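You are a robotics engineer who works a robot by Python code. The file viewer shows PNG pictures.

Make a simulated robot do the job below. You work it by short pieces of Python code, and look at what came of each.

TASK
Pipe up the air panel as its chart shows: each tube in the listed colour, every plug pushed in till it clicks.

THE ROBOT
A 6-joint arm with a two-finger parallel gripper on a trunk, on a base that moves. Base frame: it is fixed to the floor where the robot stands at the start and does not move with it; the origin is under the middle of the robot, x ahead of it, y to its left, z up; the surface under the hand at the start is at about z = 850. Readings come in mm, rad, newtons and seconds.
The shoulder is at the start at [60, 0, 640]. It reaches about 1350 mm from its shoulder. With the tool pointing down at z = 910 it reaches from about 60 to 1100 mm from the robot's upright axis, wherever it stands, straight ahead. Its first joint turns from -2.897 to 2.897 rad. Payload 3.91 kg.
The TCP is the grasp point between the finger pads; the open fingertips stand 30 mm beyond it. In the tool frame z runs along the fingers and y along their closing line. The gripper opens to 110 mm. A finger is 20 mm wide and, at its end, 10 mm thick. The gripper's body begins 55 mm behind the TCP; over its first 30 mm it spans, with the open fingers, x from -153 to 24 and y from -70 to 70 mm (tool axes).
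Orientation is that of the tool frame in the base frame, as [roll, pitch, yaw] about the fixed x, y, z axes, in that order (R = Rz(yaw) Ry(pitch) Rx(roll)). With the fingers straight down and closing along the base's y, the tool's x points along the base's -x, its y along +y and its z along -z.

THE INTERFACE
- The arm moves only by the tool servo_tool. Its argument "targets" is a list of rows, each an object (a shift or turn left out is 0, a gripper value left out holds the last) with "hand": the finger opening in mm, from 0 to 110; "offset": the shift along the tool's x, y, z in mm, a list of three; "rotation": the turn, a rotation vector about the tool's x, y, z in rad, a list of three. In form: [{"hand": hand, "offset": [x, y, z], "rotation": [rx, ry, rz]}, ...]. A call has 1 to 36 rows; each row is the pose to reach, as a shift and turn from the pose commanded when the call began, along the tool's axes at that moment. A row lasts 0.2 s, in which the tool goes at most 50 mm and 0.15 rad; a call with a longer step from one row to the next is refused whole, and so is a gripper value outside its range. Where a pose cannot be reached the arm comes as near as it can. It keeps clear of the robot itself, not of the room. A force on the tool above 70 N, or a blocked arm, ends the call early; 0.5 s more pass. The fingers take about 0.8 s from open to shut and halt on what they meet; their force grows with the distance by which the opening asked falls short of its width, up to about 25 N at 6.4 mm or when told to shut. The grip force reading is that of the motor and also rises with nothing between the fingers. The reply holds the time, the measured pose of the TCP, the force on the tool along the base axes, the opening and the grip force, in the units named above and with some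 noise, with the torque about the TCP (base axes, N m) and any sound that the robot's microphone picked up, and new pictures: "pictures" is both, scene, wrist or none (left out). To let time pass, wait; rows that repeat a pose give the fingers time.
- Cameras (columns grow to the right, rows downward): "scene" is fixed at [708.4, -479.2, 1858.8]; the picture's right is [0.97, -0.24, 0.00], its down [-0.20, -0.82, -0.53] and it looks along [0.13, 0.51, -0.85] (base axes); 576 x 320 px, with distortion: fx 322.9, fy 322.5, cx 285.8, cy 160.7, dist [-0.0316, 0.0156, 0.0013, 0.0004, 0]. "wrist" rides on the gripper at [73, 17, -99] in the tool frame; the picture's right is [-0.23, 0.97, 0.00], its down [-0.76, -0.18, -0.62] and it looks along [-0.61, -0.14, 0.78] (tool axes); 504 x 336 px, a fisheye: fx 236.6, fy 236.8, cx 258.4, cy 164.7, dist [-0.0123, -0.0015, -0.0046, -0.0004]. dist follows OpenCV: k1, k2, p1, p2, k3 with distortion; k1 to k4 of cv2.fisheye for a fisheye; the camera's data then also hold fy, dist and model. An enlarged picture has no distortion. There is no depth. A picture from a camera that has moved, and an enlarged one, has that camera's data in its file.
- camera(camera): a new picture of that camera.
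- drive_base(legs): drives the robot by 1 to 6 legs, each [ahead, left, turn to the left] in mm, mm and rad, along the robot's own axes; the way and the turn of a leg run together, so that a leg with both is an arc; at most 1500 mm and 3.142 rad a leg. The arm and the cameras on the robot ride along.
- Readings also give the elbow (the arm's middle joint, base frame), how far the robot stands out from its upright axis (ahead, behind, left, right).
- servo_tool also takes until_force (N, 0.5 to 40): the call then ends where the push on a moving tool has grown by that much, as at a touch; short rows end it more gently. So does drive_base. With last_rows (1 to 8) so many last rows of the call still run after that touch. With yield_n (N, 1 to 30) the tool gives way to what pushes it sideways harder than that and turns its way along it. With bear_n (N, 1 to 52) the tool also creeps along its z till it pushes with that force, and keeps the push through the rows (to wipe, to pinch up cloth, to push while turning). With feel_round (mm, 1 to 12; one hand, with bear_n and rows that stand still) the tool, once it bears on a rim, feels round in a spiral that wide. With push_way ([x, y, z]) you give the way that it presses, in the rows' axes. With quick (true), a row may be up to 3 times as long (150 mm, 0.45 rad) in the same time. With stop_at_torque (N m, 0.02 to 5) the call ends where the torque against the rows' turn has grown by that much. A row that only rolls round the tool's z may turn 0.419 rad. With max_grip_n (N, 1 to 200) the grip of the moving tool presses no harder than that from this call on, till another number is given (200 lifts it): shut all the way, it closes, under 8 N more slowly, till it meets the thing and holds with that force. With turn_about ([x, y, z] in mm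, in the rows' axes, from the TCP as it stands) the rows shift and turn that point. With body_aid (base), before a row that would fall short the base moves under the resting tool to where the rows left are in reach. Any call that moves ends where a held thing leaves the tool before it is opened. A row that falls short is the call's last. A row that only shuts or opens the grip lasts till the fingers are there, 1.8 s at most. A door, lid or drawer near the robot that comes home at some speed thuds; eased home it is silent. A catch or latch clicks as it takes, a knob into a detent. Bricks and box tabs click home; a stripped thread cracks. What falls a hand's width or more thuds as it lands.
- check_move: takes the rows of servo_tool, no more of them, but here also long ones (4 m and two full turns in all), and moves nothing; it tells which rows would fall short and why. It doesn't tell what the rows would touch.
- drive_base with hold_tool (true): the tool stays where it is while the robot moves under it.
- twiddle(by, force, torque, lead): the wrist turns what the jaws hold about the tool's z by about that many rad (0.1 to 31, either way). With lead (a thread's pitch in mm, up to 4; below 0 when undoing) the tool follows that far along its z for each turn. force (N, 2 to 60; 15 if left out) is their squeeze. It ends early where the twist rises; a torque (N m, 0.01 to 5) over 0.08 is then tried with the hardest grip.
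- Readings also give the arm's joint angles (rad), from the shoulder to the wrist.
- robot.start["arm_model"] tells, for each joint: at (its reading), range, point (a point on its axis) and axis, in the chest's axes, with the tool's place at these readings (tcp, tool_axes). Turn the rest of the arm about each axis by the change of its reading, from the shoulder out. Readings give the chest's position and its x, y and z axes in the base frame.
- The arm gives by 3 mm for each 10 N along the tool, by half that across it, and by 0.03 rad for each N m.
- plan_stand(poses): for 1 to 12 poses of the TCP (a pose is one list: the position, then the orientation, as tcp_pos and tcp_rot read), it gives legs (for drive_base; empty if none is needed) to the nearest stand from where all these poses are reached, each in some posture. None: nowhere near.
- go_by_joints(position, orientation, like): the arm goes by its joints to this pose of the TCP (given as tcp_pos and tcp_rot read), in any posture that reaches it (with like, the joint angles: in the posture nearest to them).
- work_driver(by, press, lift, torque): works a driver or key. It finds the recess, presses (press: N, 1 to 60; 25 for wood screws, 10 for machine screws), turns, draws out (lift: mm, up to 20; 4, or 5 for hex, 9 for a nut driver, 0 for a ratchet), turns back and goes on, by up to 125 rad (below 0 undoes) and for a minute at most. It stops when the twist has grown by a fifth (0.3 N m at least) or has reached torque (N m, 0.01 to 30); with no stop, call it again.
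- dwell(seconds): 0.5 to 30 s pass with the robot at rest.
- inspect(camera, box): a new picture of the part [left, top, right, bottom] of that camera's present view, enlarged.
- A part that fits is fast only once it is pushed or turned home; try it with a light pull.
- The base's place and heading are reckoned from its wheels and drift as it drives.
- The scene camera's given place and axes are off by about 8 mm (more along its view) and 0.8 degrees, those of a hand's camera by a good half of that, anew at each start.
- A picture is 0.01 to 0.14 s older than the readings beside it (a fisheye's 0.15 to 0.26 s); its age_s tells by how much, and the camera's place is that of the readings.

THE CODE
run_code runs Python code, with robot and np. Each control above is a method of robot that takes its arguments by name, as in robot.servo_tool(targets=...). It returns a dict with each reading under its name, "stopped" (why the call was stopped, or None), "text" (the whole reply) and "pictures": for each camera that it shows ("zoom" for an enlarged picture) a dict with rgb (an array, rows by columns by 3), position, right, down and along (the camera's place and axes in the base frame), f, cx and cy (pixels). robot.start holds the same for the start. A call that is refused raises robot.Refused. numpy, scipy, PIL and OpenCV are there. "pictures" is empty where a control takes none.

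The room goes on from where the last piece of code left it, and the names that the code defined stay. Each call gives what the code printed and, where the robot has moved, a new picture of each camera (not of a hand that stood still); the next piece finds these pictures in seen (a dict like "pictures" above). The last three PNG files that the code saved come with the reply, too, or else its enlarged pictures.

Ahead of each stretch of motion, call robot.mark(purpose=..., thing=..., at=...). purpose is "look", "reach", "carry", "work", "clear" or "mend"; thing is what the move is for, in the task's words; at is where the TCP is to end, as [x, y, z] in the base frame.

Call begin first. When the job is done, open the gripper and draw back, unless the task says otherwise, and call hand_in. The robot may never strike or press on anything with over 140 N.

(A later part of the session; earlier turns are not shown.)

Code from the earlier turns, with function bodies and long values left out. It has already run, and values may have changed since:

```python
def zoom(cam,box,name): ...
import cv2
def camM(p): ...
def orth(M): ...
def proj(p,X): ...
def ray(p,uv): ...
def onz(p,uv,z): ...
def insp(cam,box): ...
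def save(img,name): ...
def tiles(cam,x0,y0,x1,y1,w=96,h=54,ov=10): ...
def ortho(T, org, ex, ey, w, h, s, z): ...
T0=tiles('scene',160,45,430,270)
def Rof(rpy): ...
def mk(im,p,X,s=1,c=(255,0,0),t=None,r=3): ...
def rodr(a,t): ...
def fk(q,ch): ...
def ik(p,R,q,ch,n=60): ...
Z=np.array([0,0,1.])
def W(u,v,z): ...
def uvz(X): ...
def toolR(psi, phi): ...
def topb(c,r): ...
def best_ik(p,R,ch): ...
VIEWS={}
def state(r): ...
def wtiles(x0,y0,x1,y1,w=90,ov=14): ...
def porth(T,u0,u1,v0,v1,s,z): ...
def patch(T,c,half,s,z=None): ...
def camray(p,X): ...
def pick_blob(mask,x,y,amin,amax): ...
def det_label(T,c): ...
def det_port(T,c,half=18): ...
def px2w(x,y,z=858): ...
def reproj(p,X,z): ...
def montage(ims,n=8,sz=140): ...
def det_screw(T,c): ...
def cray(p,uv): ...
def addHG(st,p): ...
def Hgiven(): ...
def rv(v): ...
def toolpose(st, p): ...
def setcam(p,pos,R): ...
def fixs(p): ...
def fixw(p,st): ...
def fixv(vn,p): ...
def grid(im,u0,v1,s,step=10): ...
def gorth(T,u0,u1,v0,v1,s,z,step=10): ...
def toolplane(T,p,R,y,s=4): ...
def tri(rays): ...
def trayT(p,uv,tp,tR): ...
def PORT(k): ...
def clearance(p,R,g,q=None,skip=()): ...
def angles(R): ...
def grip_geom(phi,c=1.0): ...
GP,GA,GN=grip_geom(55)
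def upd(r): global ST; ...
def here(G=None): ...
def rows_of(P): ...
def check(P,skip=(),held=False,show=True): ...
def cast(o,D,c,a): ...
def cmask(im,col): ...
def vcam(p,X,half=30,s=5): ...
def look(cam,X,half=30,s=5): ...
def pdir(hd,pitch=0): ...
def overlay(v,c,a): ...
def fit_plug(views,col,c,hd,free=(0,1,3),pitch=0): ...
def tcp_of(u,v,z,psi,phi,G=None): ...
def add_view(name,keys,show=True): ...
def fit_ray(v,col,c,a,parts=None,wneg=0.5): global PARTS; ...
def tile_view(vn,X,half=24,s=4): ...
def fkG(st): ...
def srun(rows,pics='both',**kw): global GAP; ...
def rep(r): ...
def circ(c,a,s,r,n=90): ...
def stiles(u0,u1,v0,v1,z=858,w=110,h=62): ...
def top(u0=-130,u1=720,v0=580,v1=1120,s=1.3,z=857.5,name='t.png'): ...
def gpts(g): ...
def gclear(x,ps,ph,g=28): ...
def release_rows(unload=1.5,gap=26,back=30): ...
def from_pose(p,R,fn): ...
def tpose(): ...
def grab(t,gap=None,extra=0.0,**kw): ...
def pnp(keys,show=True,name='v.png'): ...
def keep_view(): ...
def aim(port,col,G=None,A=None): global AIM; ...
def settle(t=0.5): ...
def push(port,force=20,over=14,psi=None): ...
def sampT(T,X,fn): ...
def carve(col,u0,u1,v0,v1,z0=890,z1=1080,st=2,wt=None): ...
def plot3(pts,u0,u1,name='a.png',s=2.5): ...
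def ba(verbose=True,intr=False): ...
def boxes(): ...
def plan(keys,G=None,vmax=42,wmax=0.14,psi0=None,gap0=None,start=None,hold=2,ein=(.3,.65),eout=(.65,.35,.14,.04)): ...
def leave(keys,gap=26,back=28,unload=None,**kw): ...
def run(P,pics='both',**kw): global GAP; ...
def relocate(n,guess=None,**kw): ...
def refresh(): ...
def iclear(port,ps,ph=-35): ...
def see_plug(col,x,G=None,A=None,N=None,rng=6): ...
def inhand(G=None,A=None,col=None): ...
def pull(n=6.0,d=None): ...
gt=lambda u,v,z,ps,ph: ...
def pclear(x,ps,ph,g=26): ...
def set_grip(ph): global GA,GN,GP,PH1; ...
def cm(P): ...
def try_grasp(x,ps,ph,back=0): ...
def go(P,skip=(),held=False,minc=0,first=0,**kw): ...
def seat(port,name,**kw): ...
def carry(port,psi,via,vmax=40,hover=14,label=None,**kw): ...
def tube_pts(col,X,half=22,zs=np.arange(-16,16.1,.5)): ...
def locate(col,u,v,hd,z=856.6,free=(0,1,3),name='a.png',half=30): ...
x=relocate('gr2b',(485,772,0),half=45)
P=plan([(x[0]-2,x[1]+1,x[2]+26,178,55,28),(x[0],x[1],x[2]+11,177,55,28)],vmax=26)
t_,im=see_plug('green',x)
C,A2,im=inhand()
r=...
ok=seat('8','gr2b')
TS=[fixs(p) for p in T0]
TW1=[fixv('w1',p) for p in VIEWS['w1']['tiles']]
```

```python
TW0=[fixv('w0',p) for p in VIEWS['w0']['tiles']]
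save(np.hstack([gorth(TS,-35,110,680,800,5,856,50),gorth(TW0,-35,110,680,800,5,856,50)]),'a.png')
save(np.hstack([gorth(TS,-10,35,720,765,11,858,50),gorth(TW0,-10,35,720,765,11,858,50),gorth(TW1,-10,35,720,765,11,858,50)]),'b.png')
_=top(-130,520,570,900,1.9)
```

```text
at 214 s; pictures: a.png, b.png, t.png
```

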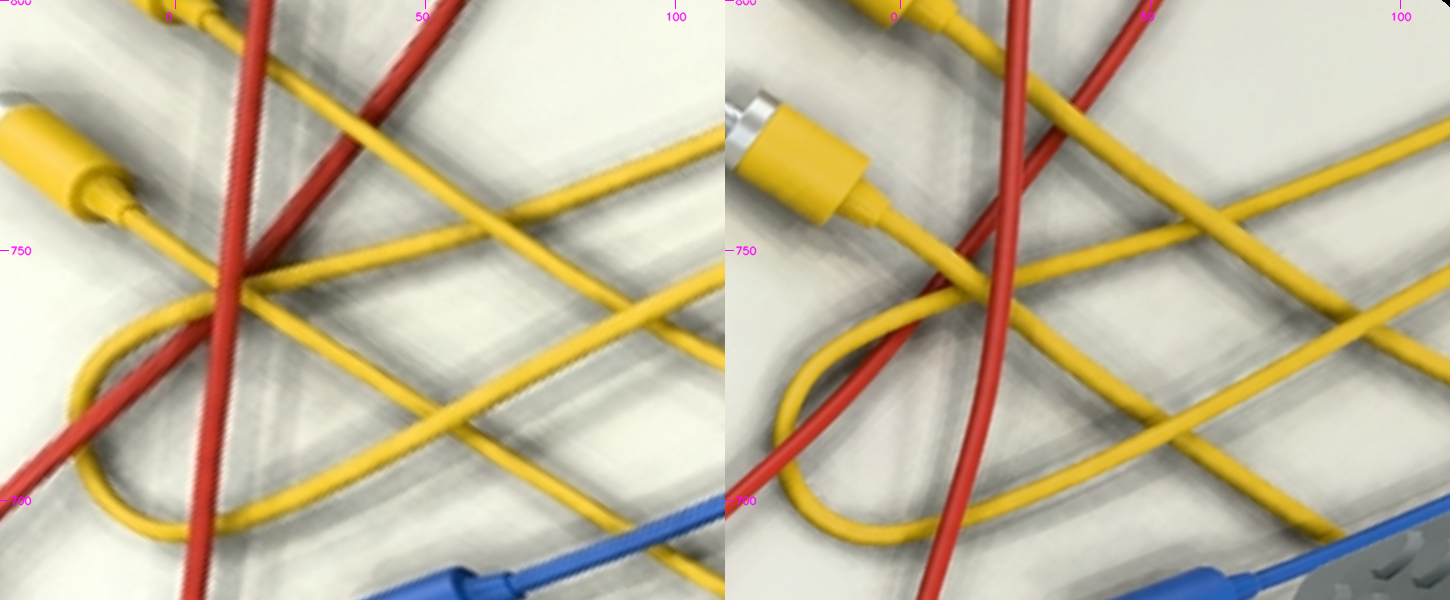

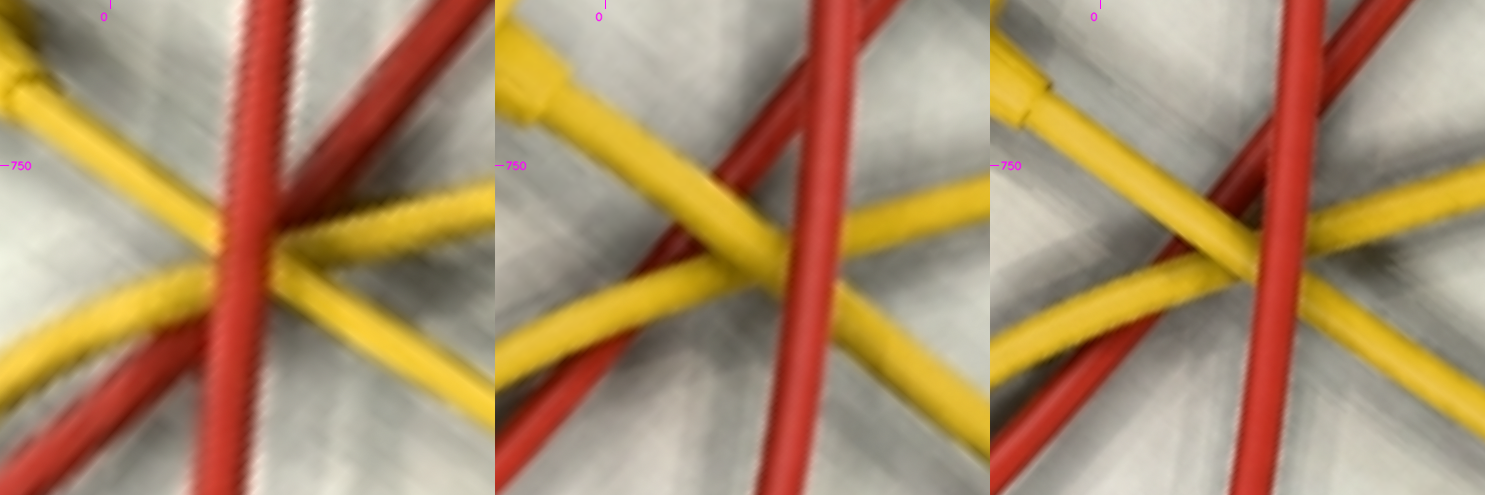

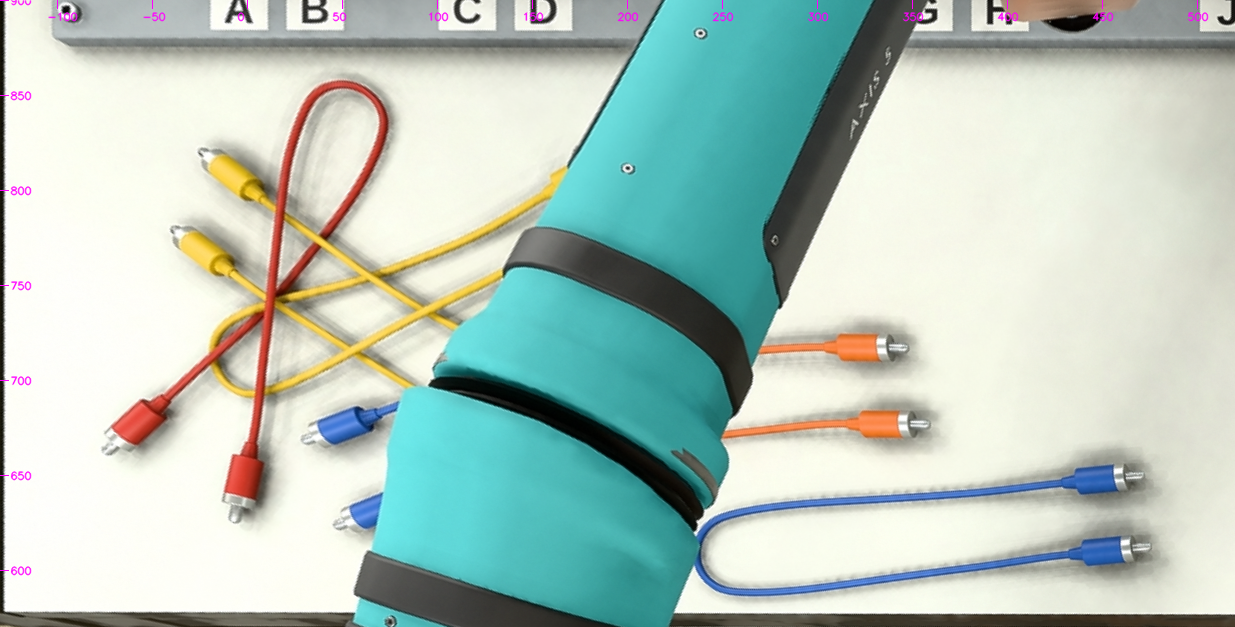

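```python
x=relocate('or1b',name=None); HELD={'or1b'}; CUR='orange'; set_grip(52)
robot.mark(purpose='reach',thing='orange tube, first plug',at=tcp_of(x[0],x[1],x[2],180,52))
P=leave([(465,965,1050,100,-30,24),(390,780,1000,150,15,26),(x[0]-2,x[1]+2,x[2]+48,178,48,26),(x[0],x[1],x[2]+11,180,52,26)],vmax=45,back=35,psi0=93)
r=go(P,first=3)
t_,im=see_plug('orange',x); save(im,'a.png')
save(cv2.resize(insp('scene',[275,85,415,205])['rgb'],None,fx=2,fy=2,interpolation=cv2.INTER_CUBIC),'b.png')
```

```text
orange [337.1  677.19 856.57  -0.23   0.  ] -145
23 rows; joint margin 0.36 max dq 0.12 min|q5| 0.82 end q [-0.71 -0.12  2.19 -0.89  1.43  2.09] {'finger': (4.3, 'or1a', 19), 'body': (52.9, 'table', 22), 'lamp': (67.7, 'PK', 0), 'cam': (28.3, 'table', 20), 'wrist': (80.4, 'table', 22), 'forearm': (102.1, 'table', 22)}
t 219.0 G [336.84 677.01 867.21] psi 180.0 phi 52.3 roll 0.7 gap 24.8 0.0 F [ 0.38  0.71 -0.5 ] T [ 0.02 -0.05 -0.01] stop None ['mean force: [0.26, 0.5, 0.04]']
plug seen at [337.05 675.91 856.98] from grip: down 10.2 y -1.2 ahead 0.2
at 219 s; pictures: scene, wrist, a.png, b.png
```

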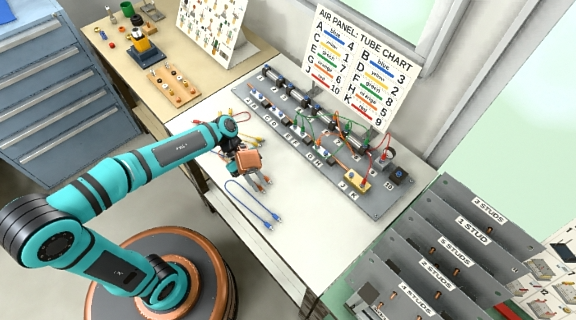

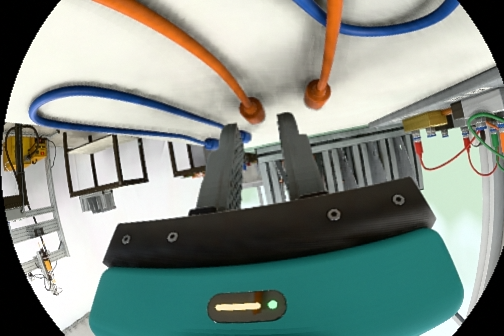

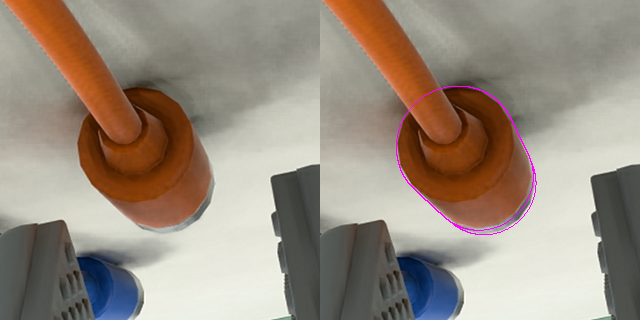

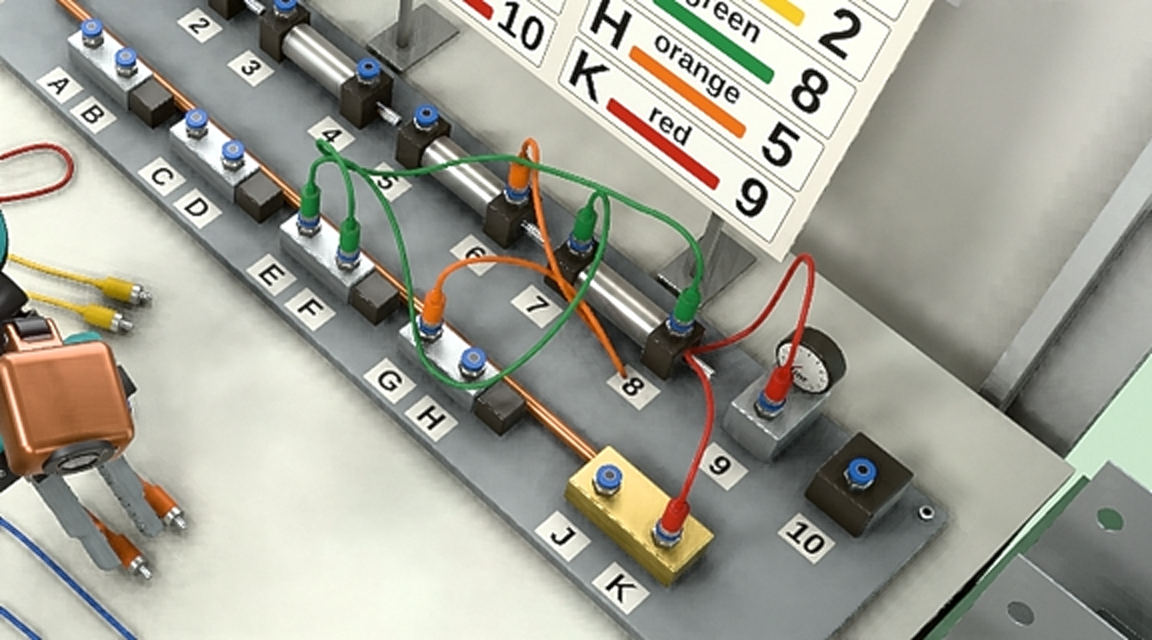

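```python
r=grab(t_+GA*1.0,extra=0.3,pics='wrist')
C,A2,im=inhand(); save(im,'b.png')
if 12<r['finger_gap']<13.3:
    g,psi,phi=here()
    robot.mark(purpose='carry',thing='orange tube, drawn out of the pile, to port H',at=tcp_of(*uvz(PORT('H')+Z*13),110,-38))
    P=plan([(g[0]-8,g[1],g[2]+55,177,42,0),(240,682,1080,150,-10,0),(150,688,1240,126,-46,0)],vmax=36,psi0=180)
    r=go(P,held=True)
    save(cv2.resize(insp('scene',[180,95,300,205])['rgb'],None,fx=1.8,fy=1.8,interpolation=cv2.INTER_CUBIC),'a.png')
    save(look('wrist',W(170,700,880),170,2)['rgb'],'c.png')
```

```text
t 220.5 G [338.64 676.45 858.15] psi 180.0 phi 52.2 roll 0.6 gap 12.7 25.7 F [-0.46 -0.66 -0.3 ] T [-0.03 -0.03 -0.04] stop None []
in hand: dn -0.60 dy 0.05 r 6.9 pitch 0.0
21 rows; joint margin 0.38 max dq 0.12 min|q5| 1.17 end q [-0.52 -0.38  1.68  0.45  1.17  2.52] {'finger': (11.0, 'or1a', 0), 'body': (54.1, 'table', 0), 'lamp': (164.6, 'or1a', 0), 'cam': (32.1, 'table', 0), 'wrist': (83.7, 'table', 0), 'forearm': (106.5, 'table', 0)}
t 225.8 G [ 151.42  687.26 1238.49] psi 126.2 phi -46.2 roll -0.4 gap 12.7 24.9 F [-0.09  0.05  0.2 ] T [-0.01 -0.02  0.  ] stop None ['mean force: [-0.05, 0.18, -0.43]']
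at 226 s; pictures: scene, wrist, b.png, a.png, c.png
```

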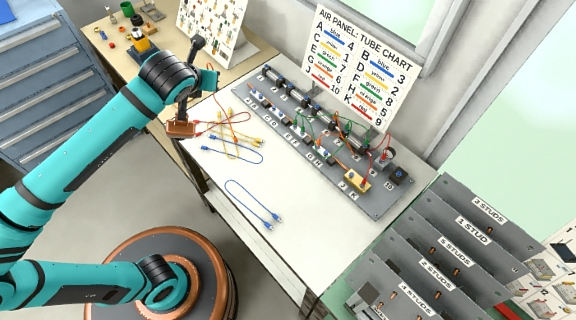

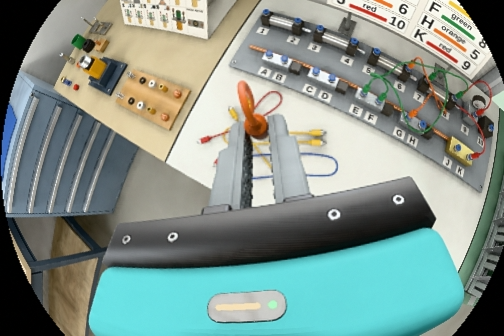

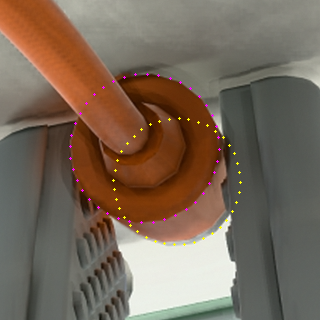

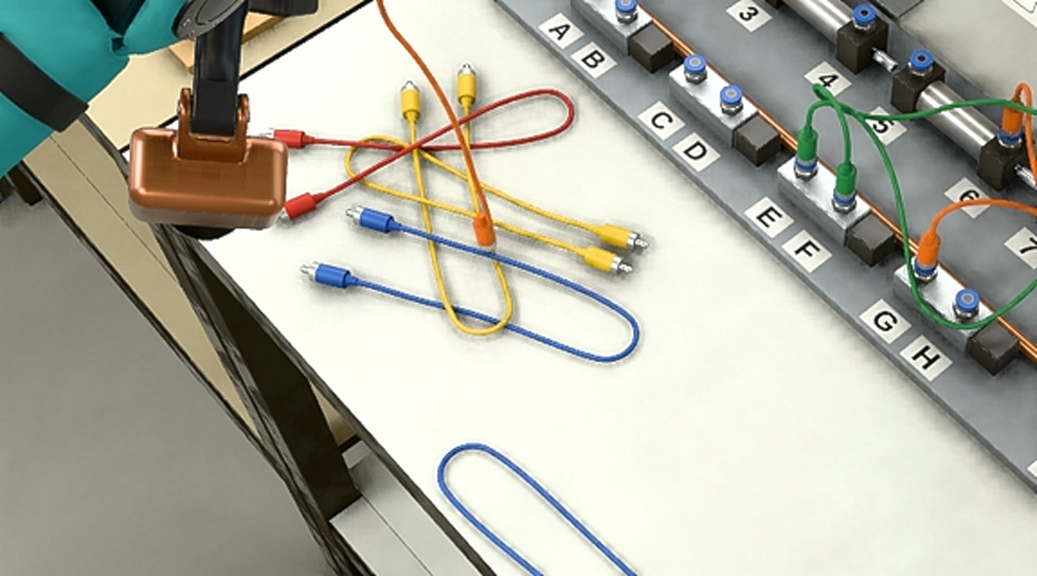

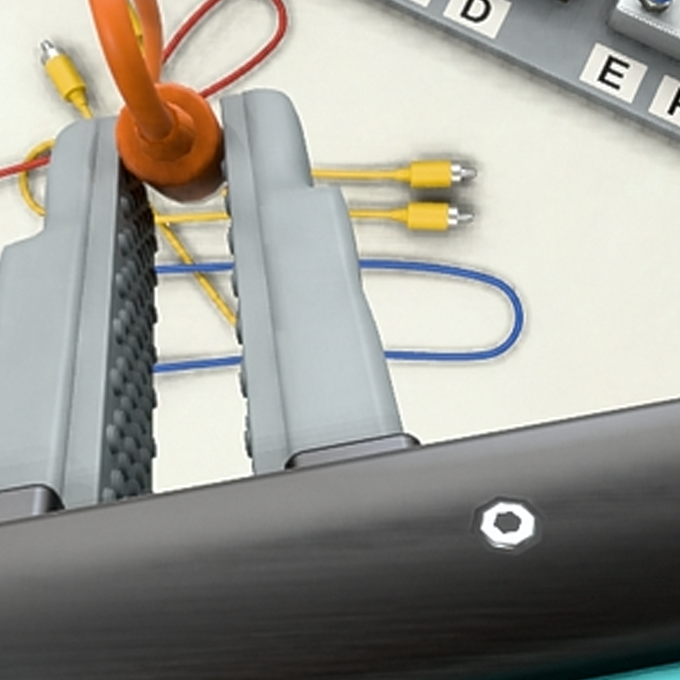

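```python
z=fixs(insp('scene',[180,95,300,205]))
for h in(870,890,910,930): print(uvz(onz(z,np.array([485,230])/1.8,h)))
P=plan([(260,685,1280,126,-44,0),(560,660,1280,124,-42,0),(655,665,1262,122,-40,0)],vmax=36,ein=(.2,.45,.7),eout=(.8,.6,.4,.2,.08),hold=1)
r=go(P,held=True)
save(cv2.resize(insp('scene',[250,170,370,290])['rgb'],None,fx=1.6,fy=1.6,interpolation=cv2.INTER_CUBIC),'a.png')
```

```text
[115.74 731.49 870.  ]
[128.78 724.85 890.  ]
[141.82 718.21 910.  ]
[154.86 711.57 930.  ]
20 rows; joint margin 0.23 max dq 0.09 min|q5| 1.19 end q [0.48 0.03 1.23 0.71 1.77 1.8 ] {'finger': (226.5, 'studs', 18), 'body': (276.2, 'studs', 19), 'lamp': (212.6, 'studs', 18), 'cam': (364.3, 'studs', 18), 'wrist': (314.6, 'studs', 18), 'forearm': (330.8, 'studs', 19)}
t 231.7 G [ 655.43  664.03 1264.43] psi 122.1 phi -40.0 roll 0.2 gap 12.7 24.6 F [-0.02 -0.67 -0.1 ] T [-0.03 -0.03  0.03] stop None []
at 232 s; pictures: scene, wrist, a.png
```

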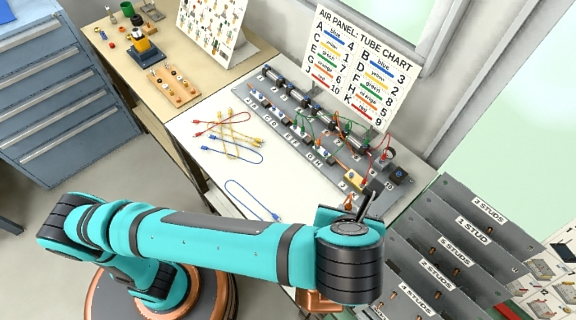

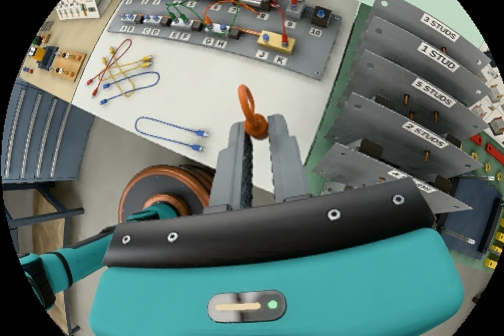

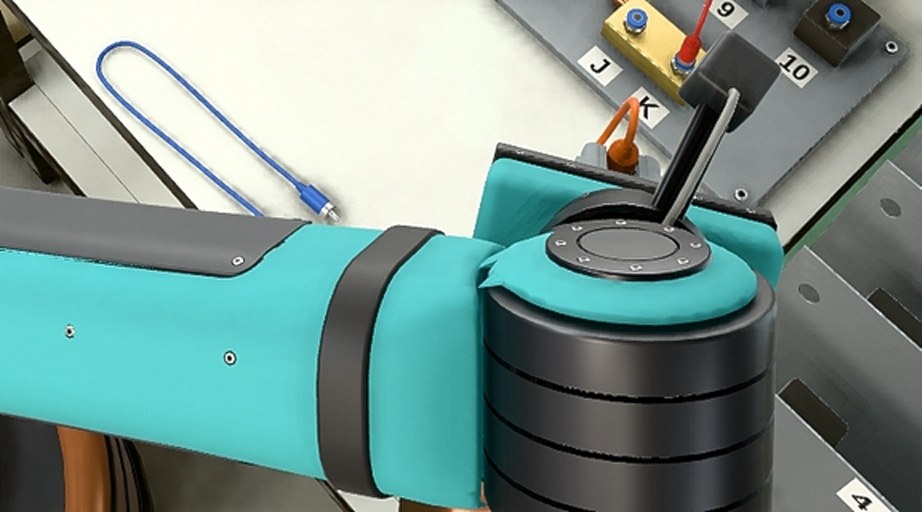

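```python
r=carry('H',110,[(650,670,1208,121,-39),(600,722,1178,119,-38),(500,828,1095,114,-38),(408,917,1000,110,-38)],vmax=28)
_=top(300,730,560,1000,1.8)
```

```text
25 rows; joint margin 0.25 max dq 0.07 min|q5| 0.8 end q [-0.18  0.04  1.82  0.55  0.8   2.19] {'finger': (17.3, 'PG', 24), 'body': (87.6, 'RG', 24), 'lamp': (72.0, 'table', 24), 'cam': (154.5, 'RG', 22), 'wrist': (146.9, 'RG', 22), 'forearm': (177.9, 'RG', 24)}
t 238.1 G [398.52 928.66 934.56] psi 109.7 phi -37.8 roll -0.0 gap 12.7 24.9 F [0.1  0.62 0.3 ] T [ 0.04 -0.03  0.  ] stop None ['mean force: [-0.07, 0.04, -0.09]']
in hand: dn -0.50 dy 0.05 r 6.9 pitch -1.0
pnp [('L3', 0.1), ('L4', 0.5), ('L5', 0.4), ('L6', 0.4), ('L7', 0.6), ('L9', 0.1), ('LC', 0.2), ('LD', 0.2), ('LE', 0.2), ('LF', 0.9), ('P3', 0.1), ('P4', 0.1), ('PC', 0.1), ('PD', 0.1), ('PJ', 0.2)] [-1.23  0.26 -0.41] [-0.1   0.5   0.21]
port - pin [  0.37  -0.77 -11.79] axis [ 0. -0. -1.]
at 238 s; pictures: scene, wrist, a.png, t.png
```

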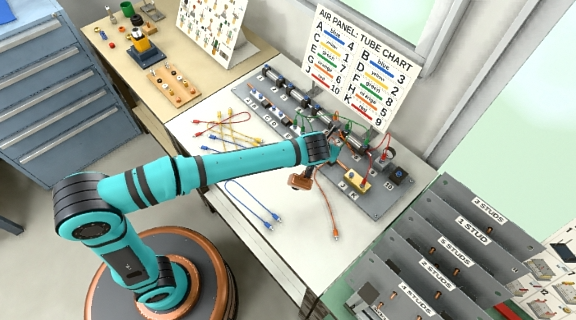

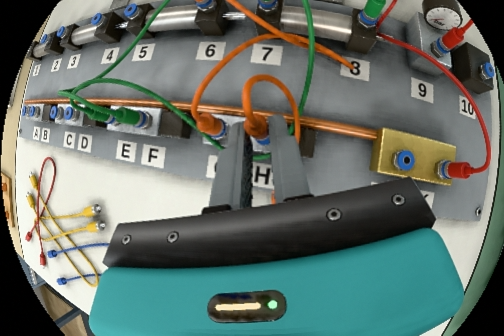

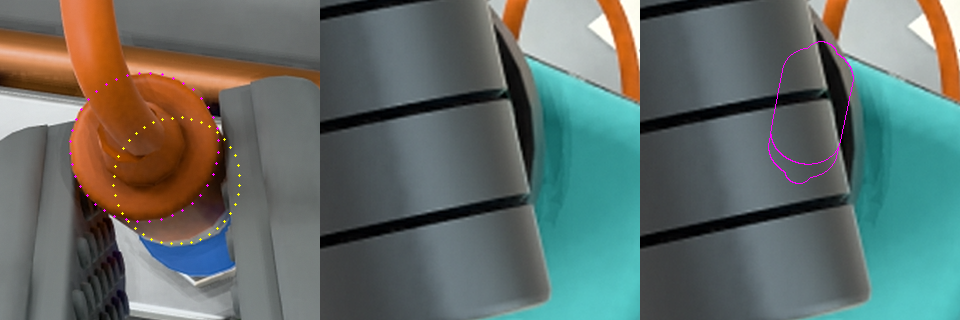

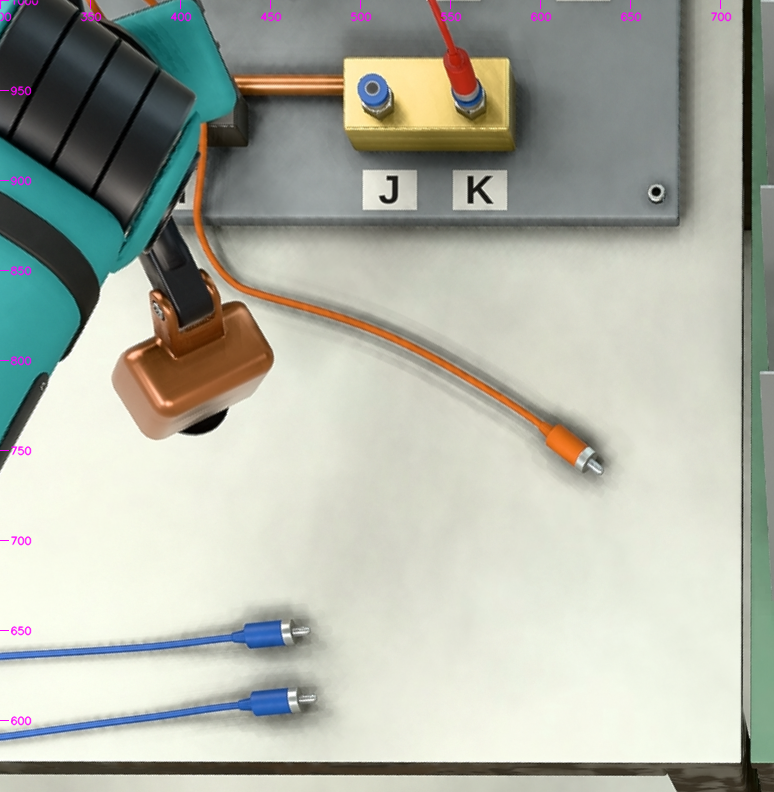

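```python
ok=seat('H','or1b'); print(ok)
x=relocate('or1a',(617,752,-40),half=40); HELD={'or1a'}
pclear(x,x[3]+180,55)
for ps in(100,104,110,120,135): iclear('5',ps)
```

```text
t 240.6 G [398.37 927.92 913.64] psi 109.8 phi -38.4 roll -0.2 gap 12.7 25.2 F [-3.86  3.18 10.6 ] T [0.36 0.14 0.08] stop None ['heard: snap']
pin depth by model 9.1 SNAP
t 241.3 G [398.44 928.33 913.77] psi 109.8 phi -37.7 roll -0.2 gap 12.7 25.0 F [-2.12  0.9  -6.2 ] T [-0.05  0.05  0.01] stop None ['mean force: [0.27, 3.62, -3.21]']
pull -5.2 N, rose 0.1 mm
True
orange [627.38 742.04 856.74 -27.62   0.  ] -154
152.38231245932775 55 margin 0.59 [-0.17  0.17  1.9  -0.96  1.41  2.08] {'finger': (0.7, 'table'), 'cam': (8.7, 'table')}
5 100 -35 margin 0.11 [-0.49  0.2   1.65  0.15  0.7   2.89] {'lamp': (25.5, 'PF')}
5 104 -35 margin 0.23 [-0.48  0.2   1.64  0.22  0.72  2.77] {'lamp': (23.7, 'PF')}
5 110 -35 margin 0.41 [-0.46  0.21  1.63  0.31  0.75  2.6 ] {'lamp': (10.0, 'PG')}
5 120 -35 margin 0.66 [-0.43  0.22  1.61  0.44  0.83  2.34] {'lamp': (0.0, 'PG')}
5 135 -35 margin 0.98 [-0.39  0.26  1.55  0.56  0.98  2.03] {'body': (26.0, 'R6'), 'lamp': (-4.0, 'PG')}
at 241 s; pictures: scene, wrist, a.png
```

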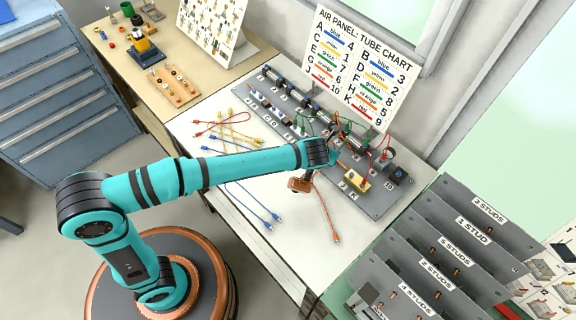

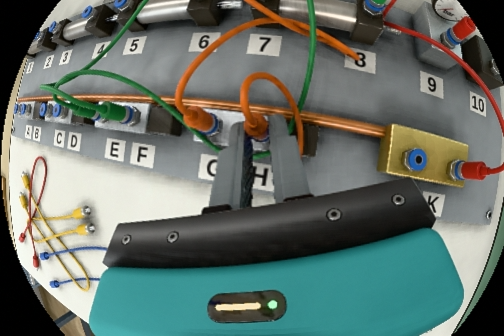

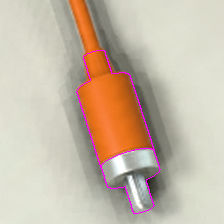

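```python
set_grip(55); ps=x[3]+180
robot.mark(purpose='reach',thing='orange tube, second plug',at=tcp_of(x[0],x[1],x[2],ps,55))
P=leave([(520,800,965,130,2,26),(x[0]-2,x[1]+1,x[2]+48,ps-2,48,28),(x[0],x[1],x[2]+11,ps,55,28)],vmax=45,gap=24,back=35,psi0=110)
r=go(P,first=3)
x=relocate('or1a',half=40,name=None) if False else x
t_,im=see_plug('orange',x); save(im,'a.png')
save(cv2.resize(insp('scene',[275,85,415,205])['rgb'],None,fx=1.6,fy=1.6,interpolation=cv2.INTER_CUBIC),'b.png')
```

```text
19 rows; joint margin 0.49 max dq 0.15 min|q5| 0.83 end q [-0.17  0.16  1.89 -0.96  1.43  2.06] {'finger': (11.7, 'table', 16), 'body': (48.8, 'panel', 16), 'lamp': (71.0, 'studs', 12), 'cam': (19.7, 'table', 18), 'wrist': (68.0, 'PH', 18), 'forearm': (69.9, 'RH', 18)}
t 246.2 G [627.22 741.67 869.69] psi 152.5 phi 54.8 roll 0.5 gap 27.4 0.1 F [ 0.13 -0.18  0.  ] T [-0.04  0.02  0.03] stop None ['mean force: [-0.15, 0.14, 0.04]']
plug seen at [626.85 741.06 857.26] from grip: down 12.4 y -0.8 ahead -0.0
at 246 s; pictures: scene, wrist, a.png, b.png
```

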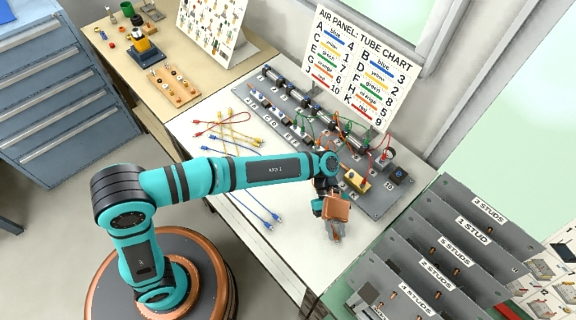

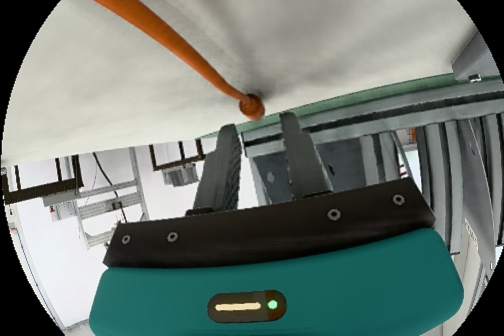

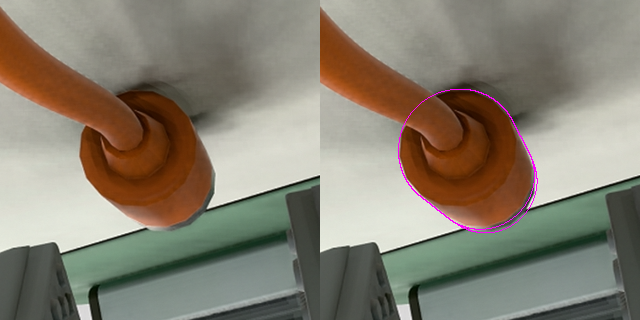

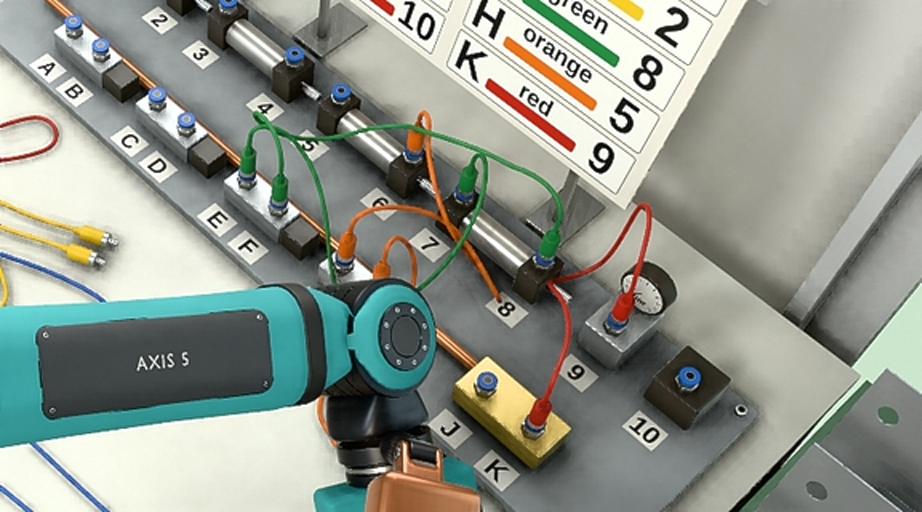

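```python
r=grab(t_+GA*1.0,extra=0.3,pics='wrist')
C,A2,im=inhand(); save(im,'b.png')
if 12<r['finger_gap']<13.3:
    g,psi,phi=here()
    r=carry('5',104,[(g[0]-8,g[1]+5,g[2]+52,psi-3,42),(470,860,1110,125,-12),(285,1015,1120,106,-34),(234,1046,1010,104,-35)],psi0=150,vmax=42)
    save(cv2.resize(insp('scene',[260,85,400,205])['rgb'],None,fx=1.6,fy=1.6,interpolation=cv2.INTER_CUBIC),'c.png')
```

```text
t 247.5 G [629.34 739.54 856.28] psi 152.5 phi 54.9 roll 0.5 gap 12.9 25.1 F [0.02 0.67 0.  ] T [ 0.    0.01 -0.01] stop None []
in hand: dn -1.20 dy 0.20 r 6.8 pitch 0.0
26 rows; joint margin 0.19 max dq 0.13 min|q5| 0.76 end q [-0.48  0.19  1.61  0.21  0.76  2.78] {'finger': (9.6, 'table', 0), 'body': (49.6, 'table', 0), 'lamp': (33.0, 'RF', 25), 'cam': (24.7, 'table', 0), 'wrist': (76.5, 'PH', 0), 'forearm': (79.5, 'RH', 0)}
t 252.8 G [ 232.67 1050.02  945.7 ] psi 103.9 phi -34.9 roll 0.0 gap 12.6 24.3 F [-0.17  0.54  0.7 ] T [-0.03 -0.02 -0.02] stop None ['mean force: [0.02, 0.18, -0.37]']
in hand: dn -1.00 dy 0.05 r 6.8 pitch -1.0
pnp [('L1', 0.4), ('L2', 0.1), ('L3', 0.2), ('P1', 0.3), ('P2', 0.2), ('P3', 0.0), ('P4', 0.1), ('PA', 0.2), ('PB', 0.1)] [-0.03 -0.27  0.4 ] [ 0.12  0.65 -0.04]
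port - pin [  0.53  -1.39 -13.74] axis [ 0. -0. -1.]
at 253 s; pictures: scene, wrist, b.png, a.png, c.png
```

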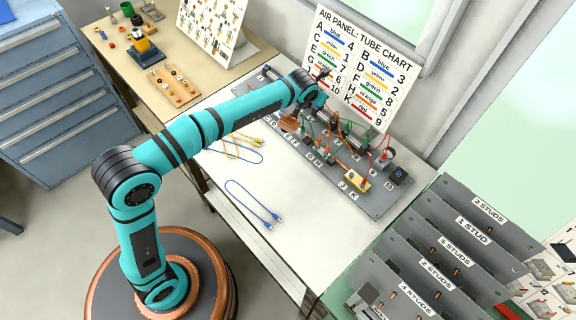

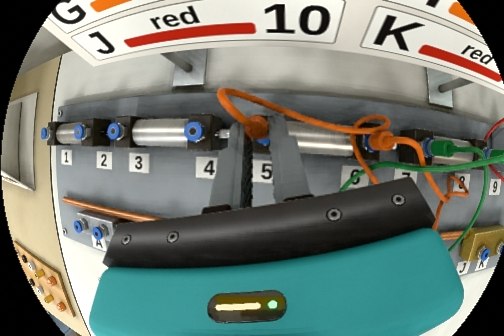

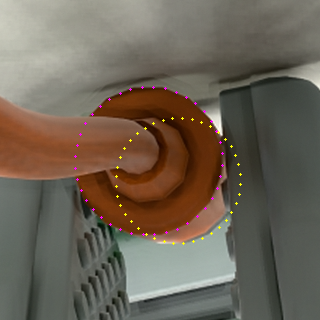

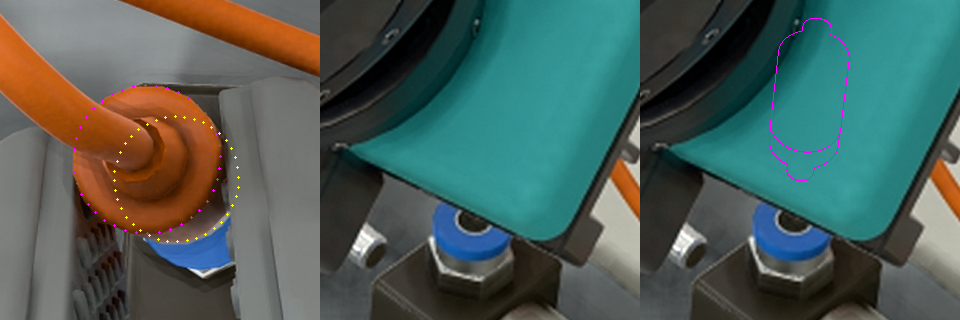

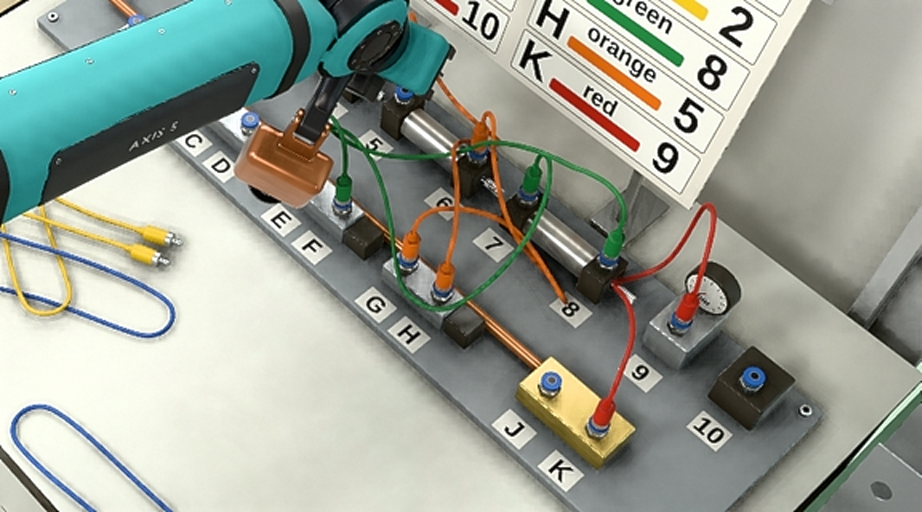

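```python
ok=seat('5','or1a'); print(ok)
HELD=set(); ba()
_=top(-130,520,570,900,1.9)
for ps in(105,110,118,130,145): iclear('4',ps)
for ps in(112,120,135,150): iclear('3',ps)
```

```text
t 255.4 G [ 233.94 1049.13  922.91] psi 103.7 phi -35.3 roll 0.1 gap 12.6 24.7 F [ 2.24  0.17 13.7 ] T [ 0.22 -0.01 -0.05] stop None ['heard: snap']
pin depth by model 9.1 SNAP
t 256.1 G [ 233.69 1048.7   923.53] psi 103.8 phi -34.5 roll -0.0 gap 12.6 25.2 F [ 0.75 -0.51 -5.4 ] T [-0.12 -0.1  -0.04] stop None ['mean force: [-0.41, -2.21, -1.53]']
pull -4.4 N, rose 0.6 mm
True
[] fingers [0.67 0.61 0.42 0.48]
cost 25.5 he [  77.39   15.08 -104.08] [0.02 0.69 0.22] views {'w0': [-0.6, -0.4, -0.2], 'w1': [-0.7, 0.1, 0.1], 'w10': [-0.0, -0.2, -0.3], 'w11': [0.1, 0.0, 1.1], 'w12': [-0.2, 0.6, -0.7], 'w13': [0.1, -0.2, 0.1], 'w2': [1.7, -1.4, -0.6], 'w3': [0.1, -0.4, -0.0], 'w4': [0.5, 0.2, 0.5], 'w5': [-0.3, 0.8, -0.3], 'w6': [-0.8, -0.3, 0.1], 'w7': [1.6, -0.7, -0.2], 'w8': [0.2, 0.2, 0.1], 'w9': [-0.4, 0.1, 0.1]}
{'PA': [-1.1, 928.3, 900.4], 'PG': [358.4, 927.7, 900.4], 'PK': [568.2, 927.4, 900.4], 'P1': [-65.8, 1048.4, 910.5], 'P6': [323.7, 1047.4, 910.5], 'P8': [473.6, 1047.3, 910.5], 'P9': [553.5, 1043.1, 910.4], 'P10': [625.5, 1043.0, 910.4], 'Gor2b': [300.4, 787.3, 856.0]}
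4 105 -35 margin 0.14 [-0.56  0.2   1.64  0.17  0.7   2.86] {'lamp': (12.5, 'PF')}
4 110 -35 margin 0.29 [-0.55  0.21  1.63  0.25  0.73  2.71] {'lamp': (4.0, 'PF')}
4 118 -35 margin 0.51 [-0.52  0.22  1.62  0.37  0.78  2.49] {'lamp': (1.2, 'RF')}
4 130 -35 margin 0.79 [-0.49  0.24  1.58  0.5   0.89  2.21] {'lamp': (-0.3, 'RF')}
4 145 -35 margin 0.96 [-0.46  0.29  1.52  0.59  1.05  1.92] {'lamp': (2.2, 'PF')}
3 112 -35 margin 0.17 [-0.66  0.23  1.61  0.18  0.71  2.83] {}
3 120 -35 margin 0.40 [-0.64  0.24  1.59  0.31  0.76  2.6 ] {'lamp': (9.3, 'PE')}
3 135 -35 margin 0.76 [-0.6   0.27  1.55  0.48  0.88  2.24] {'lamp': (-2.8, 'PE')}
3 150 -35 margin 0.96 [-0.56  0.31  1.49  0.58  1.04  1.95] {'body': (25.1, 'chart'), 'lamp': (-4.8, 'PE')}
at 256 s; pictures: scene, wrist, t.png
```

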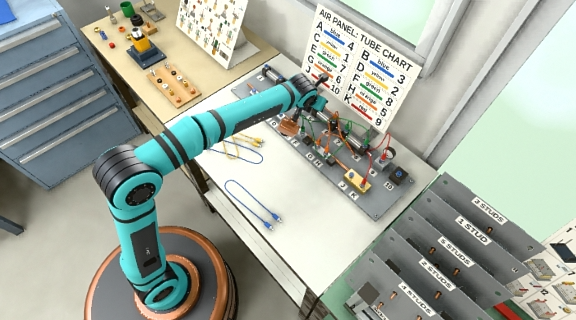

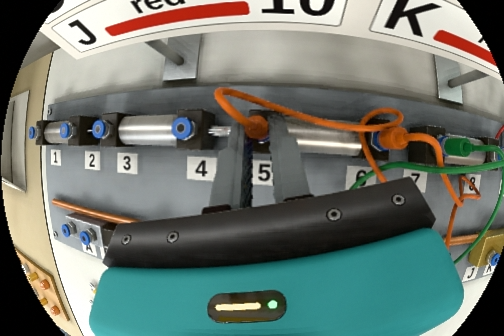

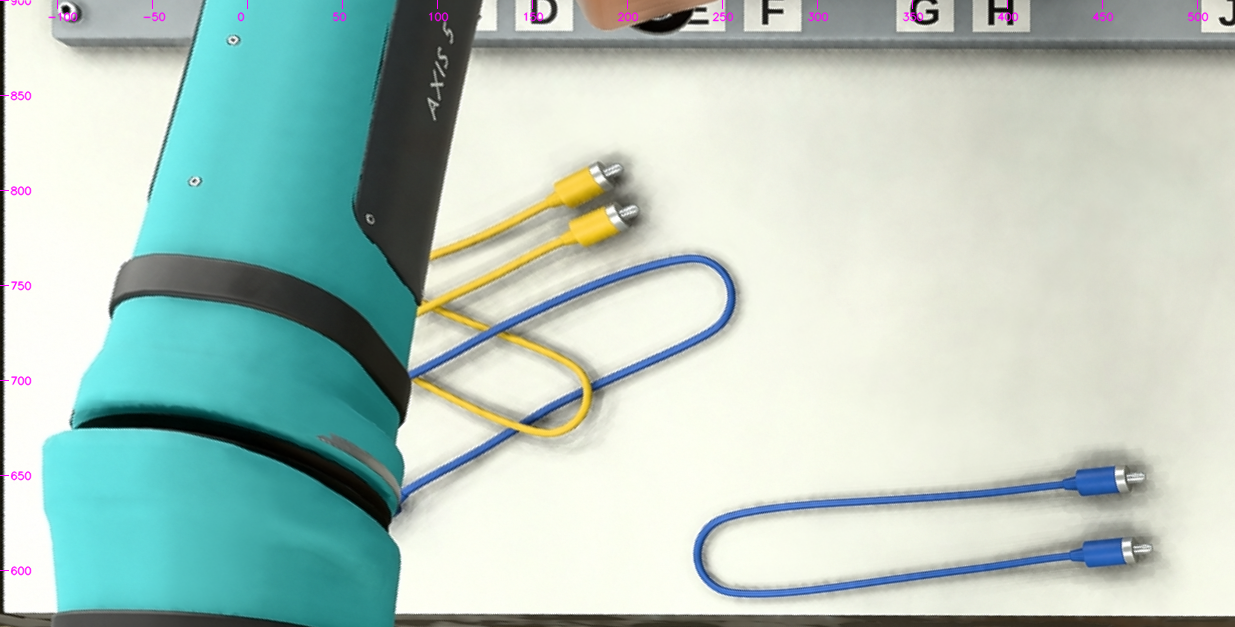

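```python
x=relocate('blu2a',name=None); relocate('blu2b',name=None); HELD={'blu2a'}; CUR='blue'; set_grip(55); ps=x[3]+180
robot.mark(purpose='reach',thing='blue tube, first plug',at=tcp_of(x[0],x[1],x[2],ps,55))
P=leave([(262,965,1060,110,-30,24),(375,760,1000,155,15,26),(x[0]-2,x[1]+2,x[2]+48,ps-2,50,25),(x[0],x[1],x[2]+11,ps,55,25)],vmax=45,back=38,psi0=104)
r=go(P,first=3)
t_,im=see_plug('blue',x); save(im,'a.png')
save(cv2.resize(insp('scene',[235,55,395,195])['rgb'],None,fx=2,fy=2,interpolation=cv2.INTER_CUBIC),'b.png')
```

```text
blue [450.54 647.6  856.03   5.6    0.  ] -147
blue [454.2  609.96 856.03   5.73   0.  ] -147
24 rows; joint margin 0.22 max dq 0.14 min|q5| 0.77 end q [-0.48 -0.22  2.3  -1.06  1.21  1.95] {'finger': (2.2, 'blu2b', 20), 'body': (48.3, 'table', 21), 'lamp': (52.9, 'RG', 0), 'cam': (18.8, 'table', 21), 'wrist': (72.9, 'table', 21), 'forearm': (92.0, 'table', 23)}
t 261.8 G [451.2  647.65 868.27] psi 185.5 phi 54.9 roll 0.4 gap 25.7 0.0 F [ 0.45  0.21 -0.5 ] T [-0.01 -0.    0.01] stop None ['mean force: [0.27, -0.13, -0.09]']
plug seen at [450.79 647.68 857.52] from grip: down 10.8 y -0.0 ahead -0.4
at 262 s; pictures: scene, wrist, a.png, b.png
```

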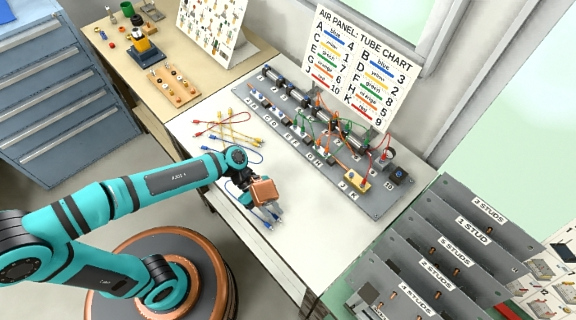

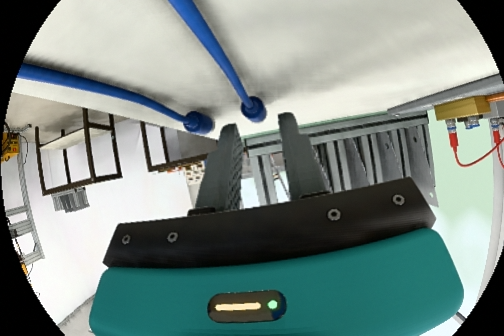

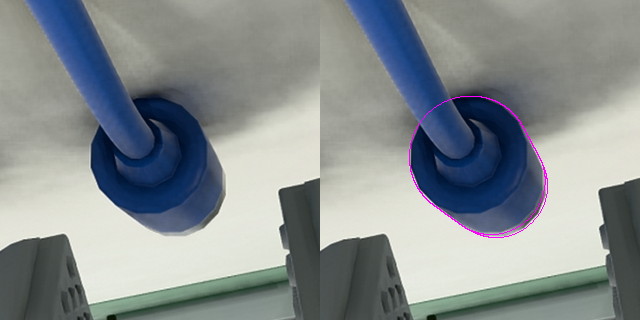

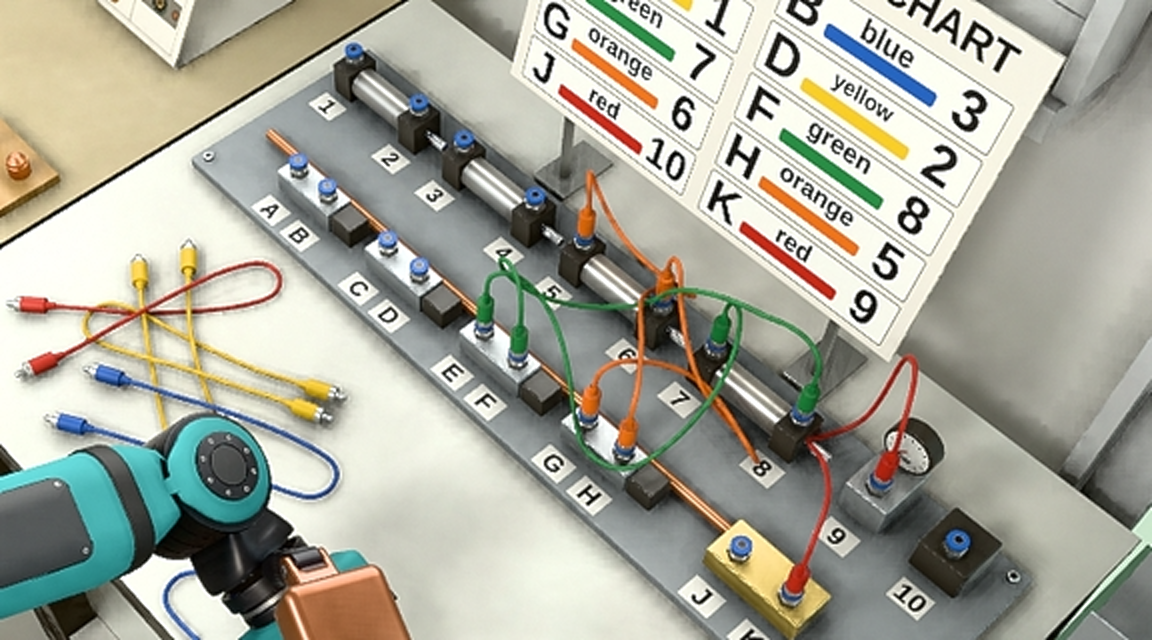

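```python
r=grab(t_+GA*1.0,extra=0.3,pics='wrist')
C,A2,im=inhand(); save(im,'b.png')
if 12<r['finger_gap']<13.3:
    g,psi,phi=here()
    r=carry('B',124,[(g[0],g[1]+8,g[2]+55,psi-4,42),(425,770,1150,150,-18),(370,815,1185,135,-34),(190,880,1085,126,-35),(52,924,985,124,-35)],psi0=185,vmax=40)
    _=top(-130,520,570,1000,1.7)
```

```text
t 263.3 G [451.11 646.79 857.44] psi 185.6 phi 54.9 roll 0.3 gap 12.3 24.5 F [ 0.75  1.41 -0.8 ] T [-0.05 -0.01  0.01] stop None []
in hand: dn -0.40 dy 0.05 r 6.9 pitch 0.0
31 rows; joint margin 0.28 max dq 0.16 min|q5| 0.73 end q [-0.72  0.06  1.79  0.3   0.73  2.62] {'finger': (7.4, 'blu2b', 0), 'body': (51.4, 'table', 0), 'lamp': (67.2, 'yel1b', 30), 'cam': (25.9, 'table', 0), 'wrist': (78.5, 'table', 0), 'forearm': (99.6, 'table', 0)}
t 269.5 G [ 38.89 929.31 934.42] psi 124.2 phi -34.7 roll 0.2 gap 12.3 25.4 F [ 0.08 -0.27 -0.2 ] T [-0.02 -0.02  0.03] stop None ['mean force: [0.41, -0.16, 0.15]']
in hand: dn -0.30 dy 0.05 r 6.8 pitch -1.5
pnp [('L1', 0.4), ('L2', 2.3), ('L4', 0.3), ('L5', 0.0), ('P3', 0.3), ('P4', 0.4), ('PA', 0.2), ('PC', 0.3)] [ 0.89  0.29 -0.11] [-0.28 -0.16 -0.16]
port - pin [ -1.28  -1.11 -12.35] axis [ 0.01 -0.   -1.  ]
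at 270 s; pictures: scene, wrist, b.png, a.png, t.png
```

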